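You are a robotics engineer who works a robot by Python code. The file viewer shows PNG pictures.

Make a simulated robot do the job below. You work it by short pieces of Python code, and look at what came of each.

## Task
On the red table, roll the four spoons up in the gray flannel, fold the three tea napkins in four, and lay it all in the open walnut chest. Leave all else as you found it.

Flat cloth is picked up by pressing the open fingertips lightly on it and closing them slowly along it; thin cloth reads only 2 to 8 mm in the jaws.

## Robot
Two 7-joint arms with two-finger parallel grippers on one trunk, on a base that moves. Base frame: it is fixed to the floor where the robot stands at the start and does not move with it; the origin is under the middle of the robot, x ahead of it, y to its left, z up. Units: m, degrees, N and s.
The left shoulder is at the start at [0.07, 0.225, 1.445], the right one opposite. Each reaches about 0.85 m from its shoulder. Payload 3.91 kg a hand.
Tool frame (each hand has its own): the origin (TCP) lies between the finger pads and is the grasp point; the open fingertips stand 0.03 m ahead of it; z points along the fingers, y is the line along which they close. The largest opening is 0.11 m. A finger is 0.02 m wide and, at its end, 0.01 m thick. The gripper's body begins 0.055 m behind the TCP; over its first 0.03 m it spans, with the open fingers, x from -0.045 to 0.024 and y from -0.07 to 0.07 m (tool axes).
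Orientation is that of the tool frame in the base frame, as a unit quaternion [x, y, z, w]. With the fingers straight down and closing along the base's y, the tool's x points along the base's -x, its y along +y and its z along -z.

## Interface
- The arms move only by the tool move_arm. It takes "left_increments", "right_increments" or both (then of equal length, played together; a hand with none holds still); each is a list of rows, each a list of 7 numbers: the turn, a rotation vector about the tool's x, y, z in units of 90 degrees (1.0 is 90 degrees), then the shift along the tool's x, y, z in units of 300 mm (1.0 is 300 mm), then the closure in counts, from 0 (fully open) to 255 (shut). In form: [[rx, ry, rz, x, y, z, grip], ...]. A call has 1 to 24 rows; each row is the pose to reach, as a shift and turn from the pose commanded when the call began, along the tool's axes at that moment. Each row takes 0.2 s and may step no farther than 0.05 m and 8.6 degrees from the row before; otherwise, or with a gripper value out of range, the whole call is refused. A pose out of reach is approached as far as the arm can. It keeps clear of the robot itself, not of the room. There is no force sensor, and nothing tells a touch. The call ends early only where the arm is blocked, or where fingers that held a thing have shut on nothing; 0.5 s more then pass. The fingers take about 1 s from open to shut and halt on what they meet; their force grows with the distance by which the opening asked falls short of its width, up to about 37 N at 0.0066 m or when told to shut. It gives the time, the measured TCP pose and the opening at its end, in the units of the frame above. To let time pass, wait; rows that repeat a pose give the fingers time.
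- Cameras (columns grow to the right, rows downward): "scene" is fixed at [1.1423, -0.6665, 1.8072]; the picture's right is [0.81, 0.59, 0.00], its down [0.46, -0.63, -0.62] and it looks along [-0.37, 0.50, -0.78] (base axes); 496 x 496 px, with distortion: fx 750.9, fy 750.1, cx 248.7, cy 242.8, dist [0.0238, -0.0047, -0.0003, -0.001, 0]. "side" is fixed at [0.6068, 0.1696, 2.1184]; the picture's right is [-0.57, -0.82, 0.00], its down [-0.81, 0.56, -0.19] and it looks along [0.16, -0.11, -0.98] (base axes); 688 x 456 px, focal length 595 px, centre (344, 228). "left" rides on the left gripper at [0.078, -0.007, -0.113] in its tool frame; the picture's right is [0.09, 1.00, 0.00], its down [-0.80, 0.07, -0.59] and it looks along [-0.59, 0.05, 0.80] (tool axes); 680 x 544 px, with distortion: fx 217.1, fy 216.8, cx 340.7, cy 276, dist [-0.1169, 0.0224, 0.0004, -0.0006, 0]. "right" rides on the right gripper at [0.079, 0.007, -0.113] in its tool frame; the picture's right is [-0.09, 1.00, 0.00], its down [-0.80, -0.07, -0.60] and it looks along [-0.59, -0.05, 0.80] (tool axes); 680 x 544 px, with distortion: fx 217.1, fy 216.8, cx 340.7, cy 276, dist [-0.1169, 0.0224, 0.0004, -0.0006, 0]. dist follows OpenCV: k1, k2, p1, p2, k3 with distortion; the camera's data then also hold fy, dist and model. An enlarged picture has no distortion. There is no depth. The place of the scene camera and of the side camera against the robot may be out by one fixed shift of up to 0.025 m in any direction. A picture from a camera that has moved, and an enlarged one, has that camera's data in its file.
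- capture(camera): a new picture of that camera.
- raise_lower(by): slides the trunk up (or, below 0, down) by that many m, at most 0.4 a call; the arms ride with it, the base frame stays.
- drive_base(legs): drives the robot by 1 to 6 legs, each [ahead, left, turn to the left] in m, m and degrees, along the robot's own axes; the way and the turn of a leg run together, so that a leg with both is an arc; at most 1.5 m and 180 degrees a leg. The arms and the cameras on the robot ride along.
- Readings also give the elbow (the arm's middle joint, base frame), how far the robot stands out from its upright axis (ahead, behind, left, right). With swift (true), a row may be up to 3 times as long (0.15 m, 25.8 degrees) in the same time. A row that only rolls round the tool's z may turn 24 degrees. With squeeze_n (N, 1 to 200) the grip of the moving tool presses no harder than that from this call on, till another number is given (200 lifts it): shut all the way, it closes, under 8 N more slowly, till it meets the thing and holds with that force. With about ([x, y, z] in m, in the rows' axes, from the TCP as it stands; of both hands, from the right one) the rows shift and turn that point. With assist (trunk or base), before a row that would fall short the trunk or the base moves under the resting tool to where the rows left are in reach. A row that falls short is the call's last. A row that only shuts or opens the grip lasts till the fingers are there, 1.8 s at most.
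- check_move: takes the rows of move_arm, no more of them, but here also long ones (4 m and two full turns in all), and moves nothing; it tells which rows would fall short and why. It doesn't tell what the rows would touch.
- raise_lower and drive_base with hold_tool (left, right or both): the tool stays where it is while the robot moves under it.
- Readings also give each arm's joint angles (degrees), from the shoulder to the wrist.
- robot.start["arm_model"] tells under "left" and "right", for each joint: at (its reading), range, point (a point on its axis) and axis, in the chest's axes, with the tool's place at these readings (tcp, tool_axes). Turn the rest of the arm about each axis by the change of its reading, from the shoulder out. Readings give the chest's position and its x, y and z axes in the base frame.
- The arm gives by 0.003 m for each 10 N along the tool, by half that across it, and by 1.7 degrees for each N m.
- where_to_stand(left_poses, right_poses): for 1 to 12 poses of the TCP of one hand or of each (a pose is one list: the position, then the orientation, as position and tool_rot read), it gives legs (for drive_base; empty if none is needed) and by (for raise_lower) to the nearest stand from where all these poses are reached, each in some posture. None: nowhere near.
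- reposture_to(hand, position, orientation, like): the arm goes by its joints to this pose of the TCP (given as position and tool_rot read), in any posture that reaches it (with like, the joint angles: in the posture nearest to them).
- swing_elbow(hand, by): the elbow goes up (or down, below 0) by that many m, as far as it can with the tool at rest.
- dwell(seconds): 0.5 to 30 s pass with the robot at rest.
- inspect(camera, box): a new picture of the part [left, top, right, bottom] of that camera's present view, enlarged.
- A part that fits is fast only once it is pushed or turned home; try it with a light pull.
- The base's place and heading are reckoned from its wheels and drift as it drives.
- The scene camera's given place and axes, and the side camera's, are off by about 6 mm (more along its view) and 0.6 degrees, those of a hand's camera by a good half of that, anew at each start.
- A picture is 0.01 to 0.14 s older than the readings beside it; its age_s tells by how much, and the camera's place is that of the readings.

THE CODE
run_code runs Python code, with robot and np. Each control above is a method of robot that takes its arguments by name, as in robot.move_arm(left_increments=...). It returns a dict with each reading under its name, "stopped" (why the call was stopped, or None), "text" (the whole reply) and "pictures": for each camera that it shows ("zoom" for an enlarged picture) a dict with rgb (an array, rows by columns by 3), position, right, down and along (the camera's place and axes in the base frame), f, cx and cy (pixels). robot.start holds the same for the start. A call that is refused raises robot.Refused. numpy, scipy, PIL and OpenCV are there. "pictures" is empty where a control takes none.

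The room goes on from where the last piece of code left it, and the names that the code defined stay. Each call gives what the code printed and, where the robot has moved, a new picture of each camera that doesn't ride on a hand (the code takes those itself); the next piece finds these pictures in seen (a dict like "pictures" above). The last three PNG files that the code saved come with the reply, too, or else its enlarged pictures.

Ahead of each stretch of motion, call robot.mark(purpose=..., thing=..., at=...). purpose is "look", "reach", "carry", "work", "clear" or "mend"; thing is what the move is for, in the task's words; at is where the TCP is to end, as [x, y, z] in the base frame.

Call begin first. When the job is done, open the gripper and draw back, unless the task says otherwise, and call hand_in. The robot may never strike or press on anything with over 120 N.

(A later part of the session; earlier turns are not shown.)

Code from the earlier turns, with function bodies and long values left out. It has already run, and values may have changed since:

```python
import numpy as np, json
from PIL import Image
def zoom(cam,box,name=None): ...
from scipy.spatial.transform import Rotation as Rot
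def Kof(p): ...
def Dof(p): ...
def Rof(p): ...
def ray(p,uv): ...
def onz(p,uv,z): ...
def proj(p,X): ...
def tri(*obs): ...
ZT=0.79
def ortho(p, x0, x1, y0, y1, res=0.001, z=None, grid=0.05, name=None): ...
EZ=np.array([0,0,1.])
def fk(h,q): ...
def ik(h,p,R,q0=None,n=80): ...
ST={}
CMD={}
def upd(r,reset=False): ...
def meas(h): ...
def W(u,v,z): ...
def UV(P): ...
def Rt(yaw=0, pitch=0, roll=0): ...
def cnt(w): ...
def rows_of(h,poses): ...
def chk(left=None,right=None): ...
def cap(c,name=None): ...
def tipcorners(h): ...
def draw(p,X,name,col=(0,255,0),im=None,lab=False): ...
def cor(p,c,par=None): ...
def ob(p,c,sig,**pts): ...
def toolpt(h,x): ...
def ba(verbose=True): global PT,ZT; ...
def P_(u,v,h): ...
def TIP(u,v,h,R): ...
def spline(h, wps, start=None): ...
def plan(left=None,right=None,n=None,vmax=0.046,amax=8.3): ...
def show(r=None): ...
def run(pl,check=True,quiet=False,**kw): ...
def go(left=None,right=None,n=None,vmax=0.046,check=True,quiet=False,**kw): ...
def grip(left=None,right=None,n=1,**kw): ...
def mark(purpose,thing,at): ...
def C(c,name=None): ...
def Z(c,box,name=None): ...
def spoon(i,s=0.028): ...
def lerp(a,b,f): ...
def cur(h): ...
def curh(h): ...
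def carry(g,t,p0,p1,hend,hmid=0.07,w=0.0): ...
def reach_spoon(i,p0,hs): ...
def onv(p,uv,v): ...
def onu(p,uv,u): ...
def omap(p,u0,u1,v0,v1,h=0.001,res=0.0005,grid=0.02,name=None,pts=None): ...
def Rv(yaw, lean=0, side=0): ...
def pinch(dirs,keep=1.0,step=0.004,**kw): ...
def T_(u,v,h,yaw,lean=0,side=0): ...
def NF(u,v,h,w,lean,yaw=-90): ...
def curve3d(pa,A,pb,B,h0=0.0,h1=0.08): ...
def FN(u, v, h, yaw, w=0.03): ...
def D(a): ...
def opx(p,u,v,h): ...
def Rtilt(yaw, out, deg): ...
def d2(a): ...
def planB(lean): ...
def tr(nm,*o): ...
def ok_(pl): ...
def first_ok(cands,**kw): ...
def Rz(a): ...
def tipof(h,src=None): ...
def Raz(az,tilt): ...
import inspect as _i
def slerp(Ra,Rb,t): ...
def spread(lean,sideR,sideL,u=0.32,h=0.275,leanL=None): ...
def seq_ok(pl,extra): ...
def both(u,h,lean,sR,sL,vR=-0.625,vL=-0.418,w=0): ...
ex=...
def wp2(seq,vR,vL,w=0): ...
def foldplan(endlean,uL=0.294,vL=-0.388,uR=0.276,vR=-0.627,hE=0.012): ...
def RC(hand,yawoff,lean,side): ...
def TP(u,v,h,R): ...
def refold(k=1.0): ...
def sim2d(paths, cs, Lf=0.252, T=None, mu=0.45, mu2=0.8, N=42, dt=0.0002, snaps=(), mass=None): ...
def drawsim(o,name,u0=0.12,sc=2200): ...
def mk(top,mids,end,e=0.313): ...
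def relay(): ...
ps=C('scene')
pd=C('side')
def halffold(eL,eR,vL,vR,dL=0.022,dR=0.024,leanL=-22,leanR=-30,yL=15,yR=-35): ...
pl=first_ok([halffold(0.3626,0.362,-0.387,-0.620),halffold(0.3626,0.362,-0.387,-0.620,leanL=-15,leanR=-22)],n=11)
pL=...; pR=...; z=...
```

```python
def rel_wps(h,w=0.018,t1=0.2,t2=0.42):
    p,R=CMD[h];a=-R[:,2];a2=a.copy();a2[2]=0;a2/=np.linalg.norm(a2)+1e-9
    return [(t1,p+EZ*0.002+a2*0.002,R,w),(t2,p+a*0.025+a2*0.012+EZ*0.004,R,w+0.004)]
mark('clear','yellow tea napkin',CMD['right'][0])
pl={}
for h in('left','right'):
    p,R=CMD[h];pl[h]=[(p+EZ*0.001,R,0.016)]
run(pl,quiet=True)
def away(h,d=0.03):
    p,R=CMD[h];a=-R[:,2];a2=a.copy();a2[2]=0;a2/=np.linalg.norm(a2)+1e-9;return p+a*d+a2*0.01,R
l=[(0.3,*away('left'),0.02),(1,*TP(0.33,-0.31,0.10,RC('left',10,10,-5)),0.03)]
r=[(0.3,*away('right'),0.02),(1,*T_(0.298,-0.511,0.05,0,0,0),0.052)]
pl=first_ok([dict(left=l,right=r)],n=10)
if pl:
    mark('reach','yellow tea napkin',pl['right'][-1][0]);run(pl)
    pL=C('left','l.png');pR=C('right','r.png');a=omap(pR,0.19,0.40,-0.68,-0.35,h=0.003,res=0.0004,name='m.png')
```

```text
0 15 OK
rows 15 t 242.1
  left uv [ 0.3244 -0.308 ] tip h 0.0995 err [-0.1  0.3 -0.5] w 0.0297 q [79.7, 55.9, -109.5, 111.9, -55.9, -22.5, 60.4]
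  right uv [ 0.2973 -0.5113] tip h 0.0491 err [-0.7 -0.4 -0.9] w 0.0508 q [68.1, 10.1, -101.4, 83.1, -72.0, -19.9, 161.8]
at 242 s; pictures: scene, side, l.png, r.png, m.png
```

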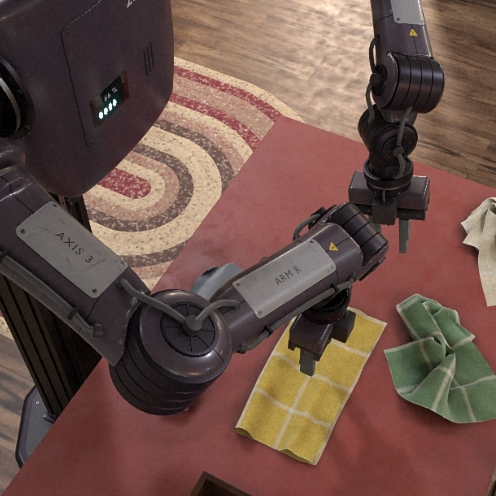

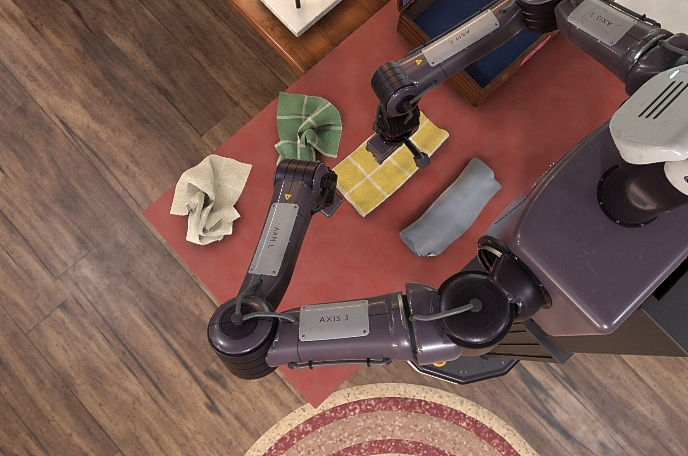

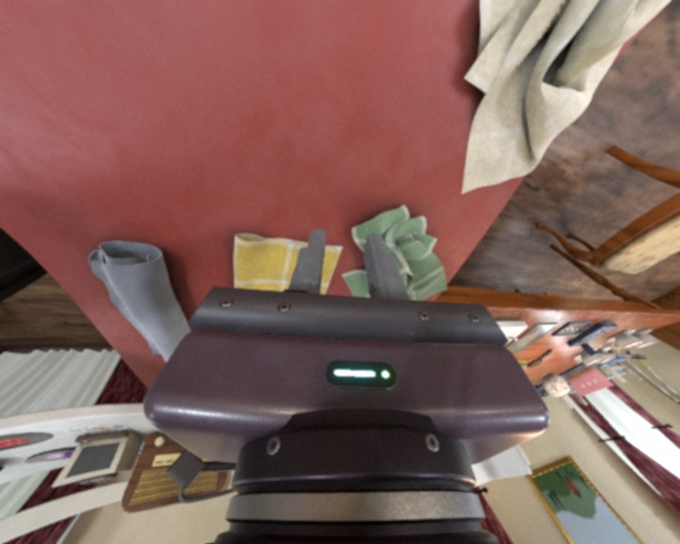

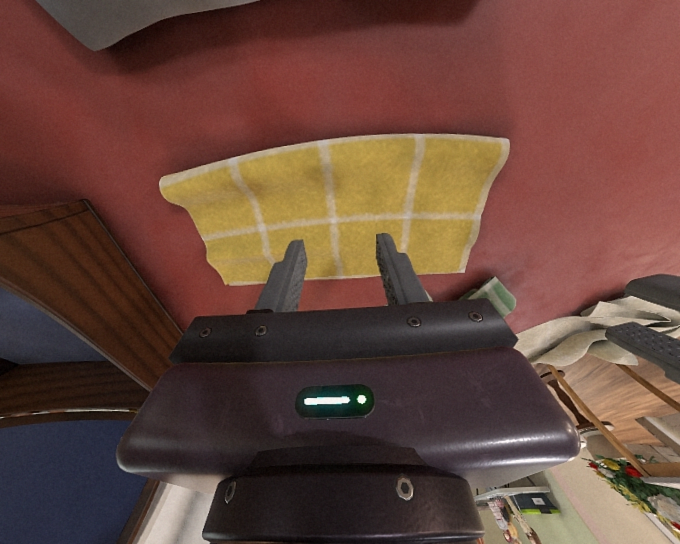

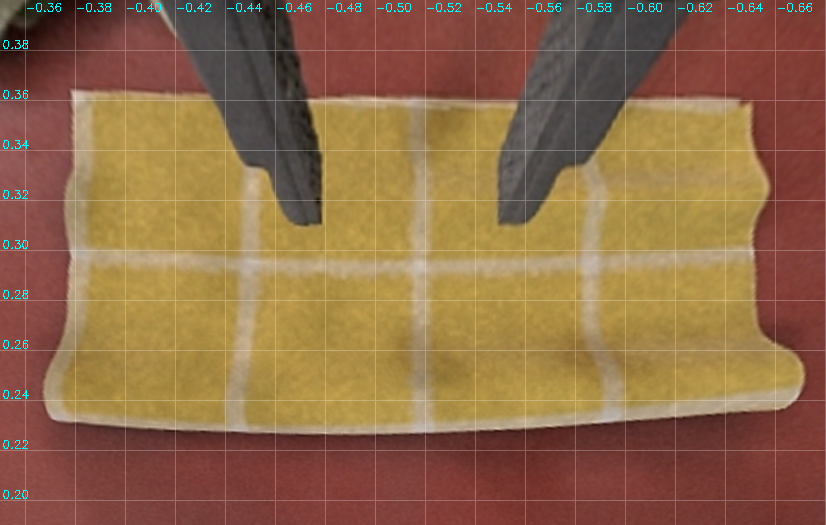

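```python
pl=plan(right=[(0.65,*T_(0.297,-0.5145,0.012,0),0.052),(1,*T_(0.297,-0.5145,0.001,0),0.052)],n=4)
mark('reach','yellow tea napkin',pl['right'][-1][0]);run(pl)
mark('work','yellow tea napkin',CMD['right'][0])
pinch({'right':D(90)},keep=0)
pR=C('right','r.png');pL=C('left','l.png');z=Z('scene',[220,280,420,480],'z.png')
```

```text
rows 4 t 243.4
  left uv [ 0.3244 -0.3075] tip h 0.0998 err [-0.2  0.8 -0.2] w 0.0297 q [79.8, 55.9, -109.5, 111.8, -55.9, -22.4, 60.4]
  right uv [ 0.296  -0.5139] tip h 0.0013 err [-1.1  0.5  0.3] w 0.0508 q [63.6, 8.6, -104.2, 76.2, -65.8, -21.3, 156.0]
rows 13 t 247.7
  left uv [ 0.3244 -0.3077] tip h 0.0998 err [-0.1  0.6 -0.2] w 0.0297 q [79.8, 55.8, -109.4, 111.8, -55.9, -22.4, 60.4]
  right uv [ 0.2962 -0.5137] tip h 0.0013 err [-0.9  0.7  0.3] w 0.0018 q [63.5, 8.4, -104.0, 75.8, -66.1, -21.1, 155.9]
at 248 s; pictures: scene, side, r.png, l.png, z.png
```

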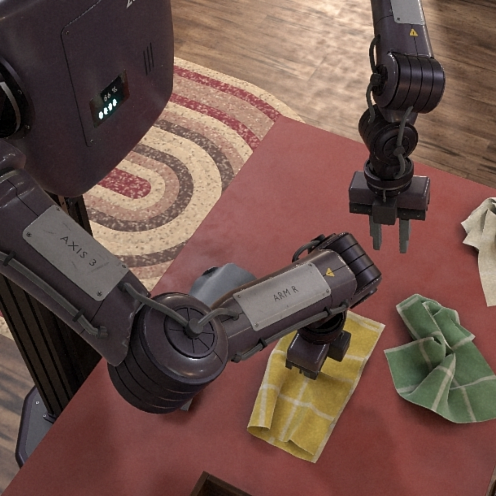

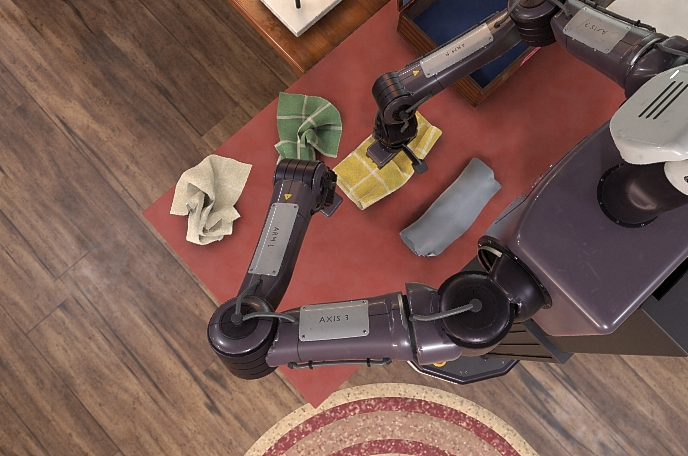

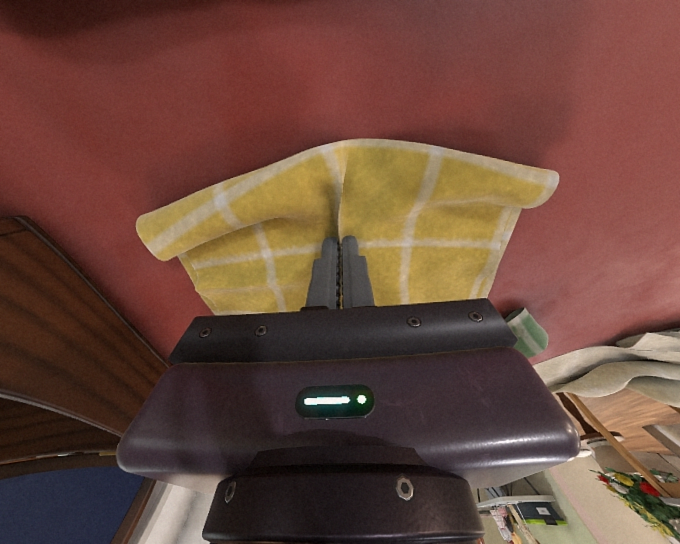

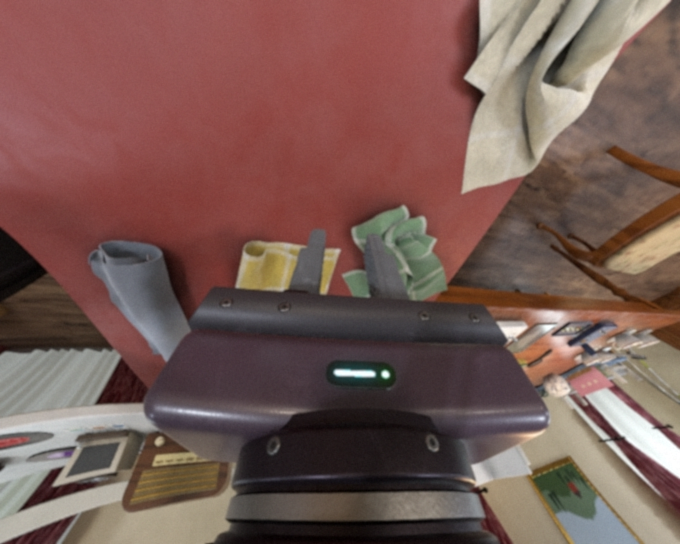

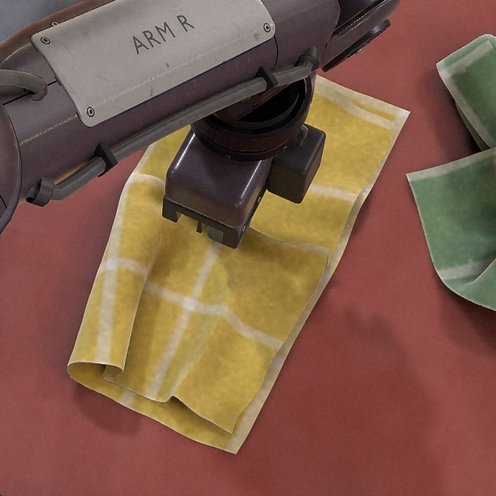

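```python
mark('mend','yellow tea napkin',CMD['right'][0])
p,R=CMD['right'];p=p-EZ*0.0005
pl={'right':[(p,R,w) for w in(0.014,0.022,0.03,0.038,0.046,0.054,0.058,0.058)]}
run(pl,quiet=True)
pl=plan(right=[(0.35,*T_(0.297,-0.5145,0.02,0),0.058),(1,*T_(0.31,-0.51,0.06,20),0.05)],n=4);run(pl)
pR=C('right','r.png');a=omap(pR,0.19,0.40,-0.68,-0.35,h=0.003,res=0.0004,name='m.png');z=Z('scene',[220,280,420,480],'z.png')
```

```text
rows 6 t 253.3
  left uv [ 0.3245 -0.3077] tip h 0.0998 err [ 0.   0.6 -0.2] w 0.0297 q [79.8, 55.9, -109.4, 111.9, -56.0, -22.4, 60.4]
  right uv [ 0.3096 -0.5109] tip h 0.0585 err [-0.3 -1.  -1.5] w 0.0498 q [71.7, 9.2, -103.8, 82.4, -70.9, -16.1, 142.6]
at 253 s; pictures: scene, side, r.png, m.png, z.png
```

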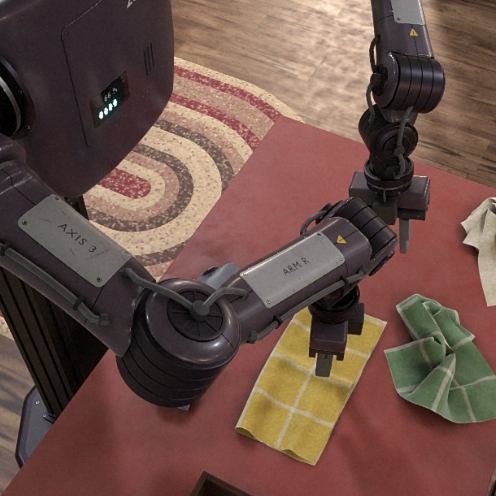

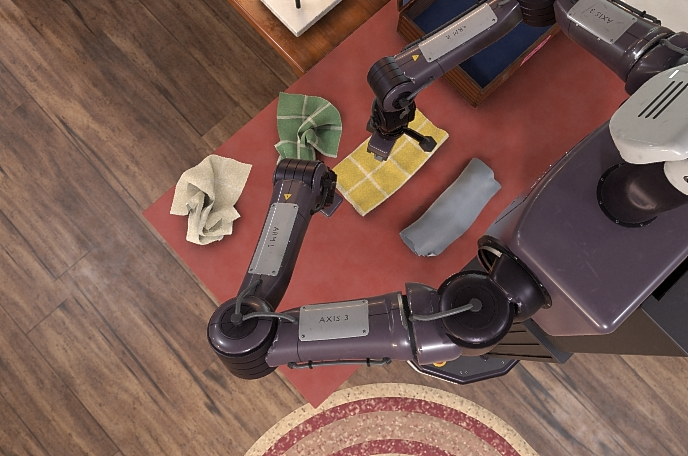

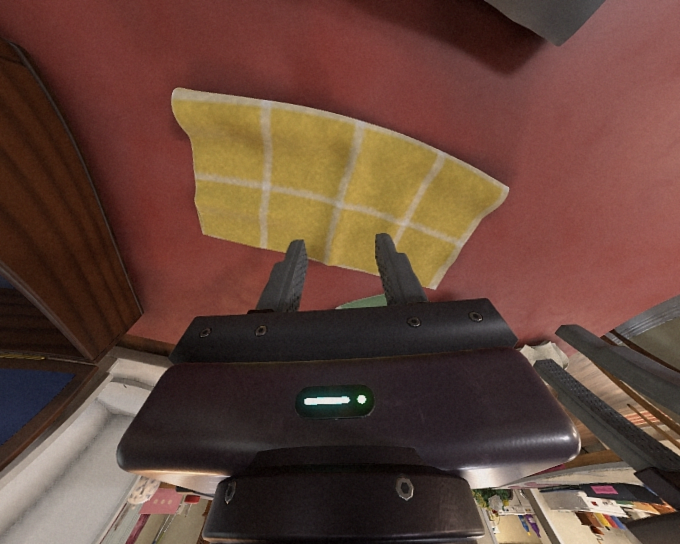

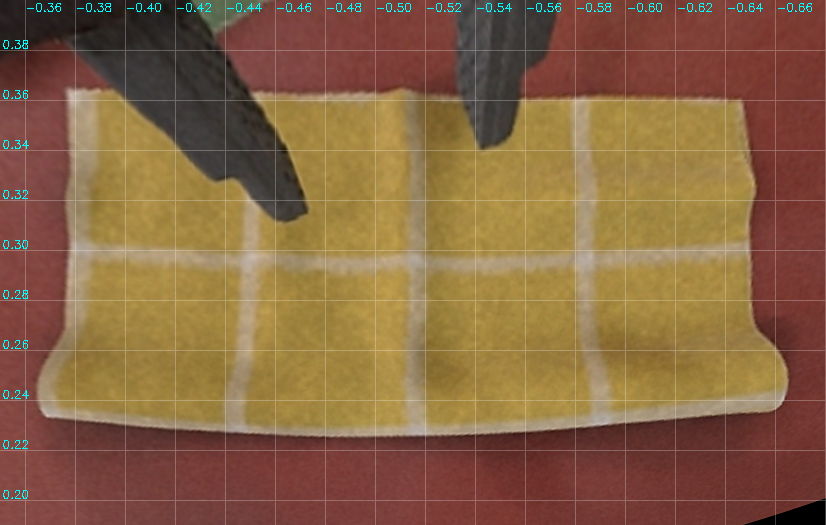

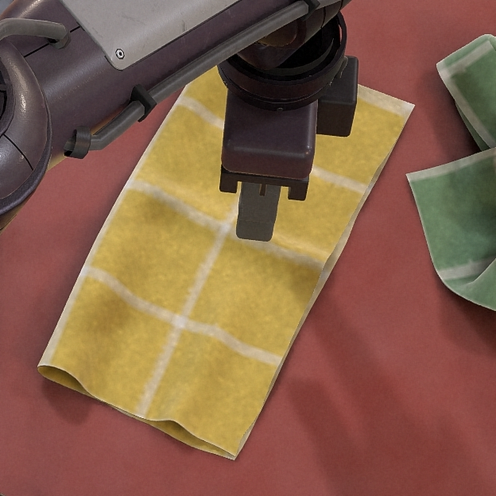

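```python
def corner_pose(c,inward,yaw,w=0.038,gap=0.004,h=-0.0003,tilt=3.0):
    R=Rtilt(yaw,inward-180,tilt);ctr=np.array(c)+d2(inward)*(w/2-gap)
    return lambda hh=h:(TIP(ctr[0],ctr[1],hh,R),R,w)
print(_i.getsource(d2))
cpL=corner_pose((0.233,-0.376),-45,45);cpR=corner_pose((0.3645,-0.3765),-135,135)
l=[(0.4,*T_(0.285,-0.335,0.085,-25,8,0),0.036),(0.85,*cpL(0.035)),(1,*cpL(0.02))]
r=[(1,*T_(0.375,-0.555,0.06,95),0.038)]
pl=first_ok([dict(left=l,right=r)],n=10)
# look ahead: left tilted away, right at the far corner, top of the fold, end of the fold
Lt=Rz(135)@Rv(-90,0,0)
def tilt_to(R,az,deg):  # lean the body of the hand toward azimuth az
    return Rot.from_rotvec(np.cross(EZ,D(az))*np.radians(deg)).as_matrix()@R
RLt=tilt_to(Rt(35),155,42)
ex=dict(left=[(*TP(0.254,-0.397,0.012,RLt),0)]*3+[(*TP(0.256,-0.50,0.115,tilt_to(Rt(0),180,38)),0),(*TP(0.256,-0.57,0.05,tilt_to(Rt(-15),200,35)),0),(*TP(0.256,-0.626,0.012,tilt_to(Rt(-28),215,35)),0)],
        right=[pl['right'][-1],cpR(0.04),cpR(),(*TP(0.343,-0.50,0.115,tilt_to(Rt(180),0,8)),0),(*TP(0.343,-0.57,0.05,tilt_to(Rt(195),-30,15)),0),(*TP(0.343,-0.626,0.012,tilt_to(Rt(208),-45,25)),0)])
print(seq_ok(pl,ex))
```

```text
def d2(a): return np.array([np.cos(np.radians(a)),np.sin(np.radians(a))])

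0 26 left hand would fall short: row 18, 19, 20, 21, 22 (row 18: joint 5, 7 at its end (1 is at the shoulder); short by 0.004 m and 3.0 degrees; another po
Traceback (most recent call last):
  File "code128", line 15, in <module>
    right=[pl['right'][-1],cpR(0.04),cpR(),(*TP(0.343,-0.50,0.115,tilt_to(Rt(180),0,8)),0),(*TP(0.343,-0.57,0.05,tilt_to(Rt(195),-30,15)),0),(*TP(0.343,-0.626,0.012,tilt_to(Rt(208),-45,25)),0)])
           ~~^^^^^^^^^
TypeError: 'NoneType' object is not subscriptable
at 253 s; pictures: scene, side
```

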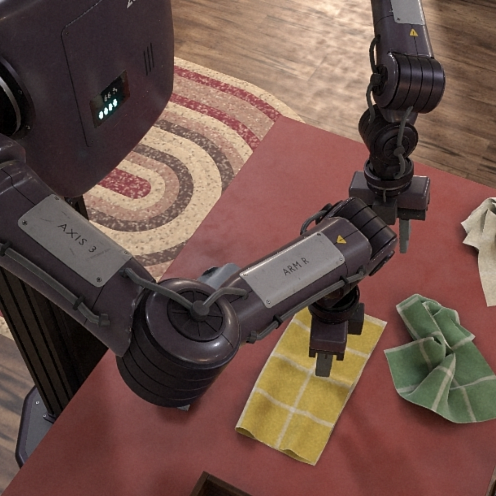

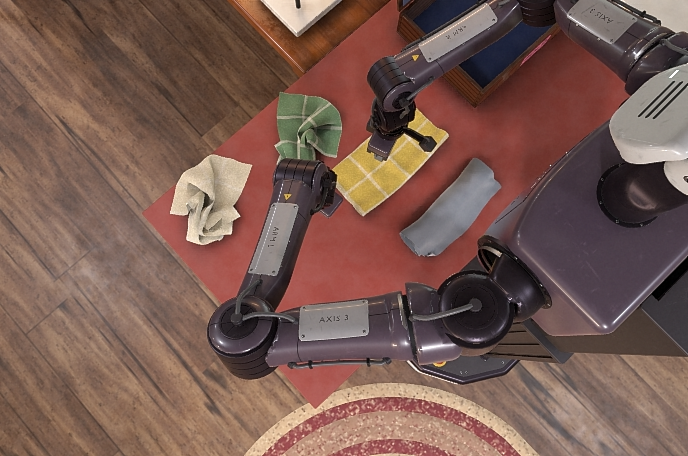

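```python
for ps_ in(35,30,25,20):
    cpL=corner_pose((0.234,-0.376-0.000),ps_-90,ps_)
    l=[(0.45,*T_(0.28,-0.345,0.07,-30,5,0),0.036),(0.85,*cpL(0.035)),(1,*cpL(0.02))]
    r=[(1,*T_(0.375,-0.555,0.06,95),0.038)]
    pl=plan(left=l,right=r,n=10)
    RLt=tilt_to(Rt(ps_-8),155,42)
    ex=dict(left=[cpL(),(*TP(0.254,-0.397,0.012,RLt),0),(*TP(0.254,-0.397,0.012,RLt),0),(*TP(0.256,-0.50,0.115,tilt_to(Rt(0),180,38)),0),(*TP(0.256,-0.57,0.05,tilt_to(Rt(-15),200,35)),0),(*TP(0.256,-0.626,0.012,tilt_to(Rt(-28),215,35)),0)],
        right=[pl['right'][-1],cpR(0.04),cpR(),(*TP(0.343,-0.50,0.115,tilt_to(Rt(180),0,8)),0),(*TP(0.343,-0.57,0.05,tilt_to(Rt(195),-30,15)),0),(*TP(0.343,-0.626,0.012,tilt_to(Rt(208),-45,25)),0)])
    print(ps_,len(pl['left']),seq_ok(pl,ex))
```

```text
35 27 right hand would fall short: row 20, 21, 22, 24 (row 20: the arm would meet the robot's body; short by 0.03 m and 7.0 degrees; another posture of the arm reaches the last pose; with assist the robot looks for a place from which the rows are in reach)
30 25 right hand would fall short: row 20, 21, 22, 24 (row 20: the arm would meet the robot's body; short by 0.03 m and 7.0 degrees; another posture of the arm reaches the last pose; with assist the robot looks for a place from which the rows are in reach)
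25 23 right hand would fall short: row 20, 21, 22, 24 (row 20: the arm would meet the robot's body; short by 0.03 m and 7.0 degrees; another posture of the arm reaches the last pose; with assist the robot looks for a place from which the rows are in reach)
20 21 right hand would fall short: row 20, 21, 22, 24 (row 20: the arm would meet the robot's body; short by 0.03 m and 7.0 degrees; another posture of the arm reaches the last pose; with assist the robot looks for a place from which the rows are in reach)
at 253 s; pictures: scene, side
```

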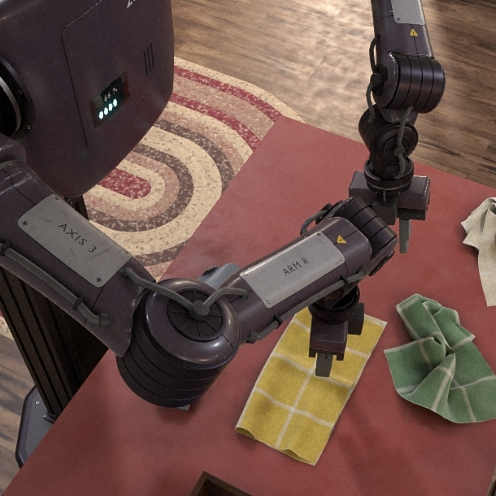

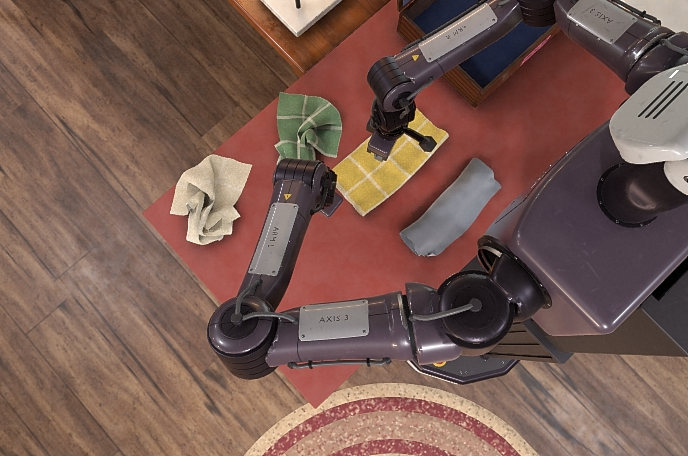

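```python
rr=[(*T_(0.375,-0.555,0.06,95),0.038),cpR(0.04),cpR()]
far=(*T_(0.25,-0.15,0.1,-60,15),0.03)
print('left far  ',chk(left=[far]*3,right=rr)[:200])
print('left stays',chk(right=rr)[:200])
for az,deg,ps_ in[(155,42,22),(135,45,30),(135,55,30),(155,55,20),(180,45,10),(180,55,0)]:
    a=(*TP(0.254,-0.397,0.015,tilt_to(Rt(ps_),az,deg)),0)
    print(az,deg,ps_,chk(left=[a]*3,right=rr)[:170])
```

```text
left far   right hand would fall short: row 2, 3 (row 2: the arm would meet the robot's body; short by 0.031 m and 7.0 degrees; the last pose is in reach with the trunk moved by -0.15 m; with assist the robot lo
left stays right hand would fall short: row 2, 3 (row 2: the arm would meet the robot's body; short by 0.031 m and 7.0 degrees; the last pose is in reach with the trunk moved by -0.15 m; with assist the robot lo
155 42 22 right hand would fall short: row 2, 3 (row 2: the arm would meet the robot's body; short by 0.031 m and 7.0 degrees; the last pose is in reach with the trunk moved by -0.
135 45 30 right hand would fall short: row 2, 3 (row 2: the arm would meet the robot's body; short by 0.031 m and 7.0 degrees; the last pose is in reach with the trunk moved by -0.
135 55 30 right hand would fall short: row 2, 3 (row 2: the arm would meet the robot's body; short by 0.031 m and 7.0 degrees; the last pose is in reach with the trunk moved by -0.
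155 55 20 right hand would fall short: row 2, 3 (row 2: the arm would meet the robot's body; short by 0.031 m and 7.0 degrees; the last pose is in reach with the trunk moved by -0.
180 45 10 right hand would fall short: row 2, 3 (row 2: the arm would meet the robot's body; short by 0.031 m and 7.0 degrees; the last pose is in reach with the trunk moved by -0.
180 55 0 right hand would fall short: row 2, 3 (row 2: the arm would meet the robot's body; short by 0.031 m and 7.0 degrees; the last pose is in reach with the trunk moved by -0.
at 253 s; pictures: scene, side
```

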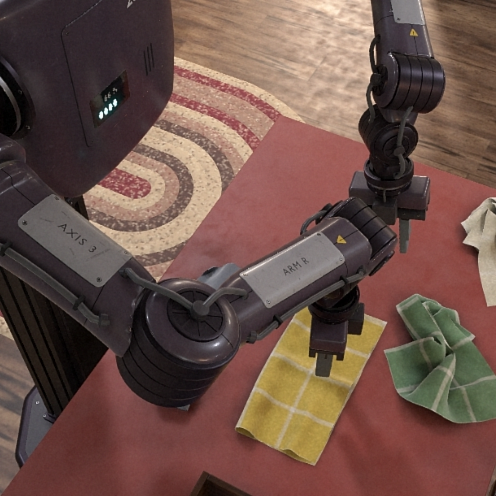

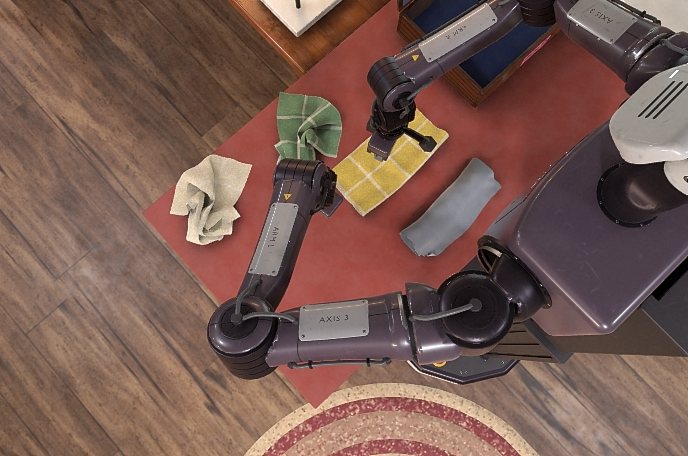

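```python
for u,v,y in[(0.354,-0.39,135),(0.354,-0.42,135),(0.354,-0.45,135),(0.354,-0.39,90),(0.354,-0.39,180),(0.354,-0.39,45),(0.25,-0.39,45),(0.25,-0.39,0),(0.15,-0.39,90),(0.45,-0.39,90),(0.2,-0.33,90),(0.15,-0.3,90)]:
    print(u,v,y,chk(right=[(*T_(0.36,-0.5,0.04,(y+20)/2),0.038),(*T_(u,v,0.0,y),0.038)])[:230])
print(ST['left_elbow'],ST['right_elbow'],ST['chest position'],ST['trunk travel left (down, up)'])
```

```text
0.354 -0.39 135 right hand would fall short: row 2 (row 2: the arm would meet the robot's body; short by 0.027 m and 13.0 degrees; the last pose is in reach with the trunk moved by -0.1 m; with assist the robot looks for a place from which the ro
0.354 -0.42 135 every row is in reach
0.354 -0.45 135 every row is in reach
0.354 -0.39 90 right hand would fall short: row 2 (row 2: the arm would meet the robot's body; short by 0.028 m and 8.0 degrees; the last pose is in reach with the trunk moved by -0.1 m; with assist the robot looks for a place from which the row
0.354 -0.39 180 right hand would fall short: row 2 (row 2: the arm would meet the robot's body; short by 0.028 m and 19.0 degrees; the last pose is in reach with the trunk moved by -0.1 m; with assist the robot looks for a place from which the ro
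0.354 -0.39 45 right hand would fall short: row 2 (row 2: the arm would meet the robot's body; short by 0.024 m and 3.0 degrees; the last pose is in reach with the trunk moved by -0.1 m; with assist the robot looks for a place from which the row
0.25 -0.39 45 every row is in reach
0.25 -0.39 0 every row is in reach
0.15 -0.39 90 every row is in reach
0.45 -0.39 90 right hand would fall short: row 2 (row 2: the arm would meet the robot's body; short by 0.074 m and 17.0 degrees; no clear posture reaches the last pose from here; it does with the base 0.071 m ahead and 0.071 to the left; with a
0.2 -0.33 90 right hand would fall short: row 2 (row 2: the arm would meet the robot's body; short by 0.062 m and 9.0 degrees; no clear posture reaches the last pose from here; it does with the base 0.071 m ahead and 0.071 to the left; it does
0.15 -0.3 90 right hand would fall short: row 2 (row 2: the arm would meet the robot's body; short by 0.105 m and 13.0 degrees; no clear posture reaches the last pose from here; it does with the base 0.071 m ahead and 0.071 to the left; it doe
[0.676, 0.259, 1.307] [0.881, -0.435, 1.247] [0.501, -0.2323, 1.3458] [-0.841, 0.099]
at 253 s; pictures: scene, side
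```

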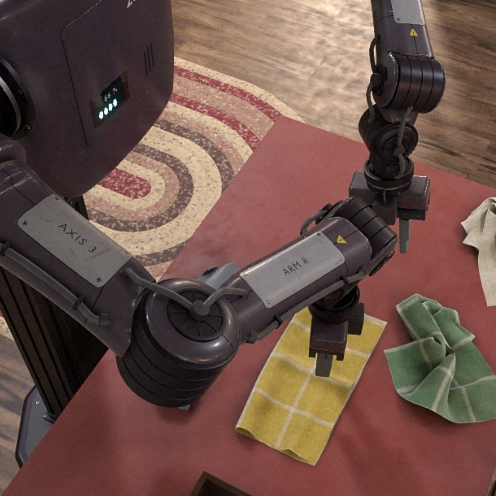

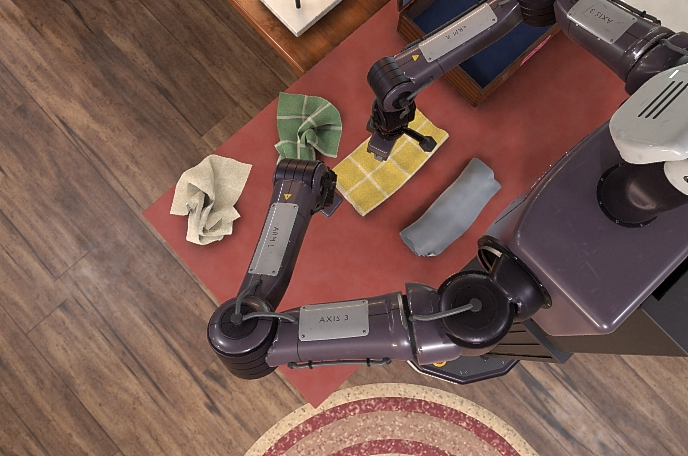

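```python
cpL=corner_pose((0.3645,-0.3765),-135,-225);cpR=corner_pose((0.233,-0.376),-45,45)
pre=[(*T_(0.35,-0.33,0.08,-130),0.038),(*T_(0.355,-0.36,0.05,-180),0.038),cpL(0.02),cpL()]
for az,deg,y in[(0,0,-150),(0,10,-150),(-45,10,-150),(-45,20,-150),(-90,15,-160),(-90,25,-160),(90,10,-150)]:
    e=[(*TP(0.343,-0.45,0.09,Rt(-200)),0),(*TP(0.343,-0.515,0.11,Rt(-180)),0),(*TP(0.343,-0.58,0.045,tilt_to(Rt(-165),az,deg/2)),0),(*TP(0.343,-0.629,0.012,tilt_to(Rt(y),az,deg)),0)]
    print(az,deg,y,chk(left=pre+e)[:260])
RRt=tilt_to(Rt(35),170,40)
print(chk(right=[cpR(0.03),cpR(),(*TP(0.254,-0.397,0.012,RRt),0),(*TP(0.256,-0.515,0.11,tilt_to(Rt(10),180,38)),0),(*TP(0.256,-0.58,0.045,tilt_to(Rt(0),200,35)),0),(*TP(0.256,-0.629,0.012,tilt_to(Rt(-10),215,35)),0)])[:300])
```

```text
0 0 -150 left hand would fall short: row 5, 6, 7, 8 (row 5: the arm would meet the other arm; short by 0.029 m and 7.0 degrees; the last pose is in reach with the trunk moved by -0.45 m; with assist the robot looks for a place from which the rows are in reach)
0 10 -150 left hand would fall short: row 5, 6, 7, 8 (row 5: the arm would meet the other arm; short by 0.029 m and 7.0 degrees; the last pose is in reach with the trunk moved by -0.15 m; with assist the robot looks for a place from which the rows are in reach)
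-45 10 -150 left hand would fall short: row 5, 6, 7, 8 (row 5: the arm would meet the other arm; short by 0.029 m and 7.0 degrees; no clear posture reaches the last pose from here; it does with the base -0.071 m ahead and -0.071 to the left and the trunk moved by -0.15; w
-45 20 -150 left hand would fall short: row 5, 6, 7, 8 (row 5: the arm would meet the other arm; short by 0.029 m and 7.0 degrees; no clear posture reaches the last pose from here; it does with the base 0.2 m ahead and 0.0 to the left and the trunk moved by -0.3; with ass
-90 15 -160 left hand would fall short: row 5, 6, 7, 8 (row 5: the arm would meet the other arm; short by 0.029 m and 7.0 degrees; no clear posture reaches the last pose from here; it does with the base -0.071 m ahead and -0.071 to the left and the trunk moved by -0.15; w
-90 25 -160 left hand would fall short: row 5, 6, 7, 8 (row 5: the arm would meet the other arm; short by 0.029 m and 7.0 degrees; no clear posture reaches the last pose from here; it does with the base 0.141 m ahead and -0.141 to the left and the trunk moved by -0.3; wit
90 10 -150 left hand would fall short: row 5, 6, 7, 8 (row 5: the arm would meet the other arm; short by 0.029 m and 7.0 degrees; the last pose is in reach with the trunk moved by -0.45 m; with assist the robot looks for a place from which the rows are in reach)
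every row is in reach
at 253 s; pictures: scene, side
```

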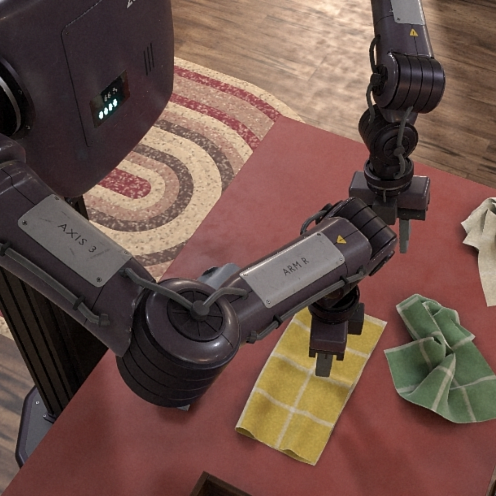

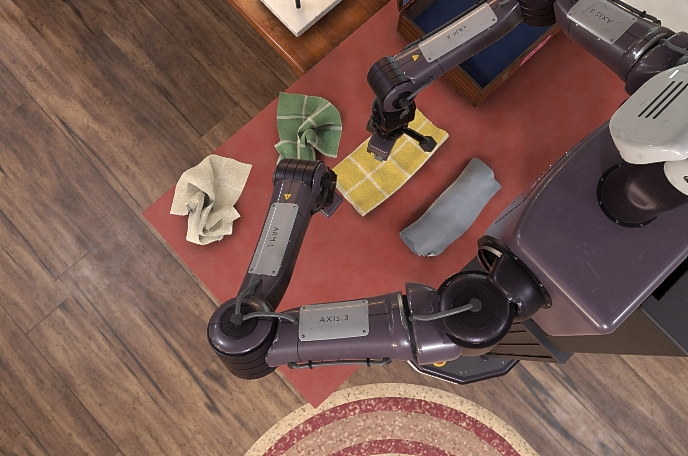

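```python
def test2(dv,ps_=30,du=0,Lt=(155,42),top=(38,8),end=(35,25)):
    cpL=corner_pose((0.234+du,-0.376+dv),ps_-90,ps_);cpR=corner_pose((0.3645+du,-0.3765+dv),-135,135)
    wait=(*T_(0.375+du,-0.555+dv,0.06,95),0.038);LT=(*TP(0.254+du,-0.397+dv,0.012,tilt_to(Rt(ps_-8),*Lt)),0)
    L=[(*T_(0.28,-0.345+dv,0.07,-30,5,0),0.036),cpL(0.03),cpL(),LT,LT,LT];R=[(*T_(0.35,-0.55+dv,0.06,60),0.038),wait,wait,wait,cpR(0.04),cpR()]
    for f,v,h in[(0.15,-0.43,0.055),(0.3,-0.47,0.095),(0.5,-0.515,0.11),(0.65,-0.55,0.075),(0.82,-0.585,0.04),(1,-0.628,0.012)]:
        L.append((*TP(0.256+du,v+dv,h,tilt_to(Rt(np.interp(f,[0,.5,1],[ps_-8,0,-28])),np.interp(f,[0,.5,1],[Lt[0],180,215]),np.interp(f,[0,.5,1],[Lt[1],top[0],end[0]]))),0))
        R.append((*TP(0.343+du,v+dv,h,tilt_to(Rt(np.interp(f,[0,.5,1],[135,180,208])),np.interp(f,[0,.5,1],[0,-10,-50]),np.interp(f,[0,.5,1],[0,top[1],end[1]]))),0))
    return chk(left=L,right=R)[:600]
for dv in(-0.035,-0.05):
    for kw in[{},dict(top=(45,0),end=(35,15))]:
        print(dv,kw,test2(dv,**kw))
```

```text
-0.035 {} left hand would fall short: row 12 (row 12: the arm would meet the robot's body; short by 0.022 m and 6.0 degrees; no clear posture reaches the last pose from here; it does with the base 0.071 m ahead and -0.071 to the left; it does with the tool turned by [-12.0, -5.0, -8.0] degrees about the base axes; with assist the robot looks for a place from which the rows are in reach)
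right hand would fall short: row 6, 12 (row 6: the arm would meet the robot's body; short by 0.02 m and 0.0 degrees; another posture of the arm reaches the last pose; with assist the robot looks for a place from which th
-0.035 {'top': (45, 0), 'end': (35, 15)} left hand would fall short: row 12 (row 12: the arm would meet the robot's body; short by 0.023 m and 7.0 degrees; no clear posture reaches the last pose from here; it does with the base 0.071 m ahead and -0.071 to the left; it does with the tool turned by [-12.0, -5.0, -8.0] degrees about the base axes; with assist the robot looks for a place from which the rows are in reach)
right hand would fall short: row 6, 12 (row 6: the arm would meet the robot's body; short by 0.02 m and 0.0 degrees; another posture of the arm reaches the last pose; with assist the robot looks for a place from which th
-0.05 {} left hand would fall short: row 12 (row 12: the arm would meet the robot's body; short by 0.032 m and 9.0 degrees; no clear posture reaches the last pose from here; it does with the base 0.0 m ahead and -0.1 to the left; it does with the tool turned by [-12.0, -5.0, -8.0] degrees about the base axes; with assist the robot looks for a place from which the rows are in reach)
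right hand would fall short: row 12 (row 12: joint 5, 7 at its end (1 is at the shoulder); short by 0.015 m and 100.0 degrees; another posture of the arm reaches the last pose; with assist the robot looks for a place from wh
-0.05 {'top': (45, 0), 'end': (35, 15)} left hand would fall short: row 12 (row 12: the arm would meet the robot's body; short by 0.032 m and 9.0 degrees; no clear posture reaches the last pose from here; it does with the base 0.0 m ahead and -0.1 to the left; it does with the tool turned by [-12.0, -5.0, -8.0] degrees about the base axes; with assist the robot looks for a place from which the rows are in reach)
right hand would fall short: row 12 (row 12: joint 5, 7 at its end (1 is at the shoulder); short by 0.014 m and 103.0 degrees; another posture of the arm reaches the last pose; with assist the robot looks for a place from wh
at 253 s; pictures: scene, side
```

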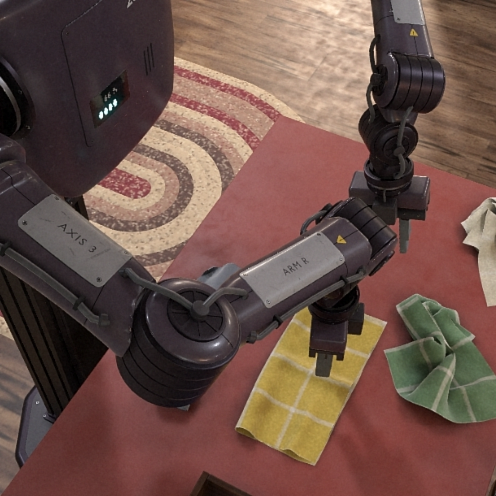

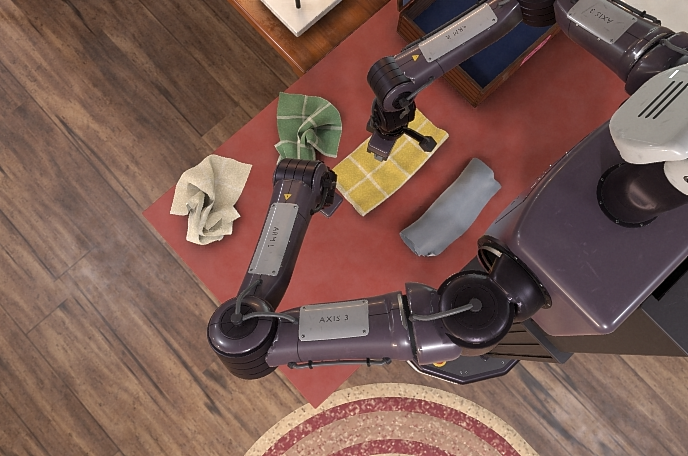

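```python
def test3(dz,dv=0,du=0,first=True,top=(38,8),end=(35,20),azE=(215,-50)):
    def P(u,v,h,R,w=0): return (*TP(u+du,v+dv,h+dz,R),w)
    N,F=[],[]
    if first: yN=[30,22,0,-28];yF=[135,180,208];preN=[P(0.28,-0.345,0.07,Rt(-30))];preF=[P(0.35,-0.55,0.06,Rt(60)),P(0.375,-0.555,0.06,Rt(95)),P(0.375,-0.555,0.06,Rt(95)),P(0.375,-0.555,0.06,Rt(95))]
    else: yN=[45,35,10,-10];yF=[-225,-180,-152];preN=[P(0.28,-0.45,0.05,Rt(30))];preF=[P(0.36,-0.27,0.08,Rt(-120)),P(0.38,-0.25,0.07,Rt(-160)),P(0.38,-0.25,0.07,Rt(-200)),P(0.38,-0.25,0.07,Rt(-200))]
    LT=P(0.254,-0.397,0.012,tilt_to(Rt(yN[1]),165,42))
    N=preN+[P(0.245,-0.387,0.03,Rt(yN[0])),P(0.245,-0.387,0,Rt(yN[0])),LT,LT,LT];F=preF+[P(0.354,-0.387,0.04,Rt(yF[0])),P(0.354,-0.387,0,Rt(yF[0]))]
    for f,v,h in[(0.15,-0.43,0.055),(0.3,-0.47,0.095),(0.5,-0.515,0.11),(0.65,-0.55,0.075),(0.82,-0.585,0.04),(1,-0.628,0.012)]:
        I=lambda y:np.interp(f,[0,.5,1],y)
        N.append(P(0.256,v,h,tilt_to(Rt(I(yN[1:])),I([165,180,azE[0]]),I([42,top[0],end[0]]))))
        F.append(P(0.343,v,h,tilt_to(Rt(I(yF)),I([0,-10,azE[1]]),I([0,top[1],end[1]]))))
    t=chk(left=N,right=F) if first else chk(left=F,right=N)
    return ' | '.join(s[:135] for s in t.split('\n'))
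for first in(True,False):
    for dz in(0.08,0.13,0.18):
        for dv in((0,-0.02) if first else (0,0.03)):
            print(first,dz,dv,test3(dz,dv,first=first))
```

```text
True 0.08 0 left hand would fall short: row 2, 3, 4 (row 2: joint 5, 7 at its end (1 is at the shoulder); short by 0.019 m and 17.0 degrees; anothe | right hand would fall short: row 12 (row 12: joint 5, 7 at its end (1 is at the shoulder); short by 0.018 m and 122.0 degrees; another 
True 0.08 -0.02 left hand would fall short: row 2, 3, 4 (row 2: joint 5, 7 at its end (1 is at the shoulder); short by 0.022 m and 19.0 degrees; anothe | right hand would fall short: row 12 (row 12: joint 5, 7 at its end (1 is at the shoulder); short by 0.017 m and 120.0 degrees; another 
True 0.13 0 left hand would fall short: row 2, 3, 4, 8, 9 (row 2: joint 5, 7 at its end (1 is at the shoulder); short by 0.026 m and 23.0 degrees;  | right hand would fall short: row 12 (row 12: joint 5, 7 at its end (1 is at the shoulder); short by 0.019 m and 128.0 degrees; another 
True 0.13 -0.02 left hand would fall short: row 2, 3, 4 (row 2: joint 5, 7 at its end (1 is at the shoulder); short by 0.029 m and 25.0 degrees; anothe | right hand would fall short: row 12 (row 12: joint 5, 7 at its end (1 is at the shoulder); short by 0.019 m and 126.0 degrees; another 
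True 0.18 0 left hand would fall short: row 2, 3, 4, 5, 6, 7, 8, 9, 10, 11, 12 (row 2: joint 5, 7 at its end (1 is at the shoulder); short by 0.031 | right hand would fall short: row 12 (row 12: joint 5, 7 at its end (1 is at the shoulder); short by 0.02 m and 133.0 degrees; another p
True 0.18 -0.02 left hand would fall short: row 2, 3, 4, 5, 6, 10, 11, 12 (row 2: joint 5, 7 at its end (1 is at the shoulder); short by 0.033 m and 29 | right hand would fall short: row 12 (row 12: joint 5, 7 at its end (1 is at the shoulder); short by 0.019 m and 130.0 degrees; another 
False 0.08 0 left hand would fall short: row 12 (row 12: the arm would meet the robot's body; short by 0.052 m and 13.0 degrees; no clear posture re | right hand would fall short: row 4, 5, 6, 7, 8, 9, 10, 11 (row 4: the arm would meet the robot's body; short by 0.007 m and 24.0 degree
False 0.08 0.03 left hand would fall short: row 12 (row 12: the arm would meet the robot's body; short by 0.033 m and 8.0 degrees; no clear posture rea | right hand would fall short: row 4, 5, 6, 7, 8, 9, 10, 11 (row 4: the arm would meet the robot's body; short by 0.011 m and 40.0 degree
False 0.13 0 left hand would fall short: row 12 (row 12: the arm would meet the robot's body; short by 0.045 m and 11.0 degrees; no clear posture re | right hand would fall short: row 4, 5, 6, 7, 8, 9, 10, 11, 12 (row 4: the arm would meet the robot's body; short by 0.006 m and 21.0 de
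False 0.13 0.03 left hand would fall short: row 12 (row 12: the arm would meet the robot's body; short by 0.027 m and 6.0 degrees; no clear posture rea | right hand would fall short: row 4, 5, 6, 7, 8, 9, 10, 11, 12 (row 4: the arm would meet the robot's body; short by 0.01 m and 36.0 deg
False 0.18 0 left hand would fall short: row 12 (row 12: the arm would meet the robot's body; short by 0.045 m and 11.0 degrees; no clear posture re | right hand would fall short: row 4, 5, 6, 7, 8, 9, 10, 11, 12 (row 4: the arm would meet the robot's body; short by 0.007 m and 26.0 de
False 0.18 0.03 left hand would fall short: row 12 (row 12: the arm would meet the robot's body; short by 0.027 m and 6.0 degrees; no clear posture rea | right hand would fall short: row 4, 5, 6, 7, 8, 9, 10, 11, 12 (row 4: the arm would meet the robot's body; short by 0.009 m and 33.0 de
at 253 s; pictures: scene, side
```

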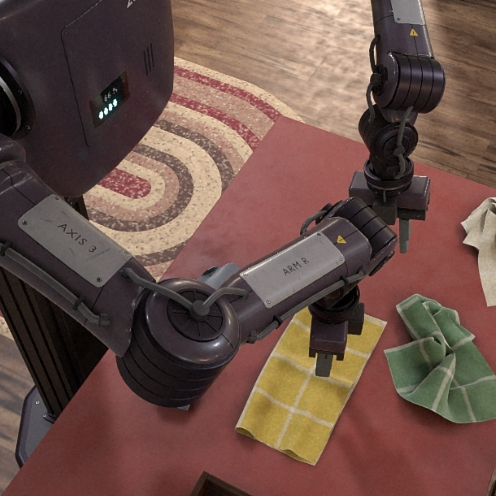

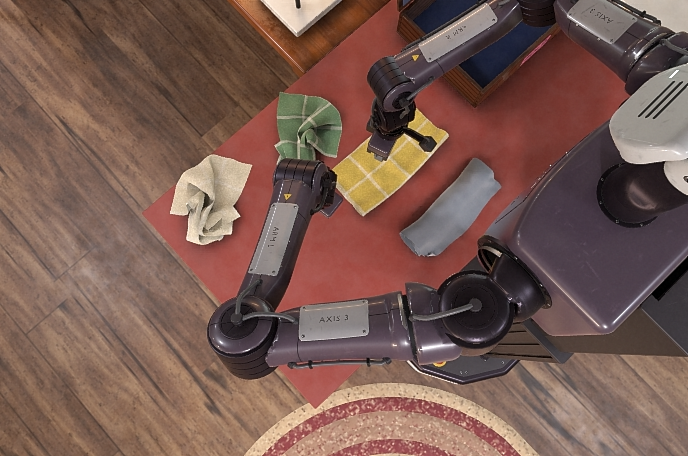

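```python
cpF=corner_pose((0.3645,-0.3765),-135,-225);cpN=corner_pose((0.233,-0.376),-45,45)
def pair(u,v,h,rot,lean,sL=28,sR=28,d=0.087,yo=0):
    # two hands side by side, turned by rot about the vertical (0: left on the left); yo: outward yaw
    Q=Rz(rot);o=d2(90+rot)*d/2
    return (*TP(u+o[0],v+o[1],h,Q@Rz(-yo)@Rv(-90,lean,-sL)),0),(*TP(u-o[0],v-o[1],h,Q@Rz(yo)@Rv(90,lean,sR)),0)
def short(t): return ' | '.join(s[:150] for s in t.split('\n'))
waitL=(*T_(0.40,-0.295,0.065,-200),0.038)
for az,deg in[(190,40),(205,40)]:
    NT=(*TP(0.254,-0.397,0.022,tilt_to(Rt(38),az,deg)),0)
    L=[(*T_(0.37,-0.29,0.08,-130),0.038),waitL,waitL,waitL,cpF(0.035),cpF()];R=[(*T_(0.27,-0.44,0.05,35),0.04),cpN(0.03),cpN(),NT,NT,NT]
    for a,b in[pair(0.30,-0.44,0.09,-75,0,8,40),pair(0.315,-0.50,0.16,-50,8,18,35),pair(0.345,-0.57,0.225,-22,20,25,30),pair(0.39,-0.618,0.265,0,28),pair(0.46,-0.618,0.19,0,25),pair(0.53,-0.618,0.115,0,22),pair(0.47,-0.618,0.045,0,25,25,25,yo=12),pair(0.42,-0.618,0.012,0,25,25,25,yo=22)]:
        L.append(a);R.append(b)
    print(short(chk(left=L,right=R)))
```

```text
every row is in reach
every row is in reach
at 253 s; pictures: scene, side
```

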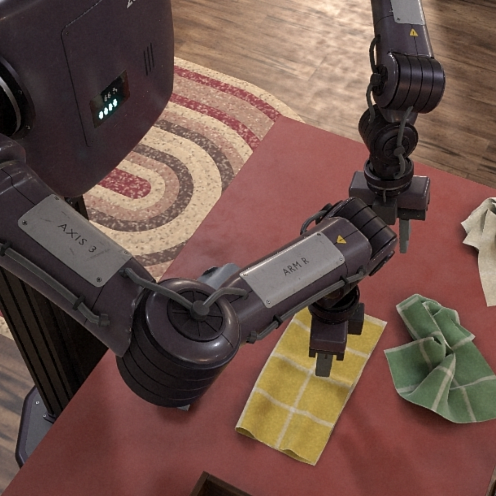

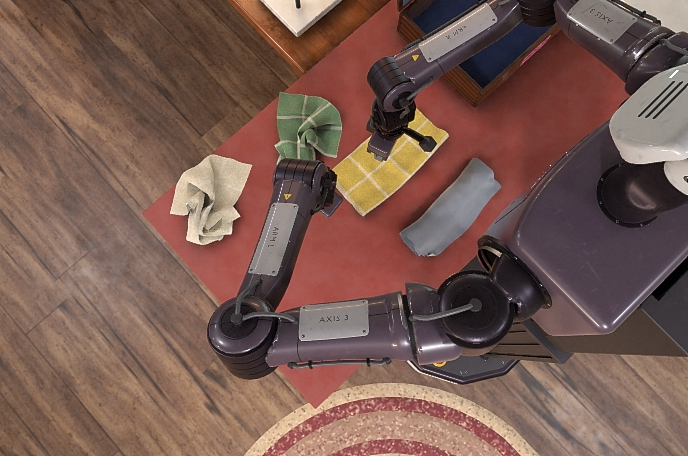

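```python
l=[(0.5,*T_(0.375,-0.295,0.085,-140,3,0),0.036),(1,*waitL)]
r=[(0.5,*T_(0.272,-0.44,0.052,35),0.042),(0.85,*cpN(0.035)),(1,*cpN(0.024))]
pl=first_ok([dict(left=l,right=r)],n=10)
if pl:
    mark('reach','yellow tea napkin',pl['right'][-1][0]);run(pl)
    pR=C('right','r.png');pL=C('left','l.png')
    pts=[(0.233,-0.376),(0.3645,-0.3765)]
    a=omap(pR,0.20,0.30,-0.44,-0.34,h=0.006,res=0.00025,pts=pts);b=omap(pL,0.31,0.41,-0.44,-0.34,h=0.001,res=0.00025,pts=pts)
    Image.fromarray(np.hstack([a[:400,:400],b[:400,:400]])).save('m.png')
```

```text
0 18 OK
rows 18 t 258.0
  left uv [ 0.3999 -0.2948] tip h 0.0656 err [-0.1  0.2  0.6] w 0.0387 q [89.7, 34.7, -126.8, 84.2, -52.8, 2.9, -59.1]
  right uv [ 0.2424 -0.3861] tip h 0.0227 err [-0.  -0.6 -1.3] w 0.0377 q [66.6, -16.8, -111.5, 64.4, -69.2, -16.5, 128.2]
at 258 s; pictures: scene, side, r.png, l.png, m.png
```

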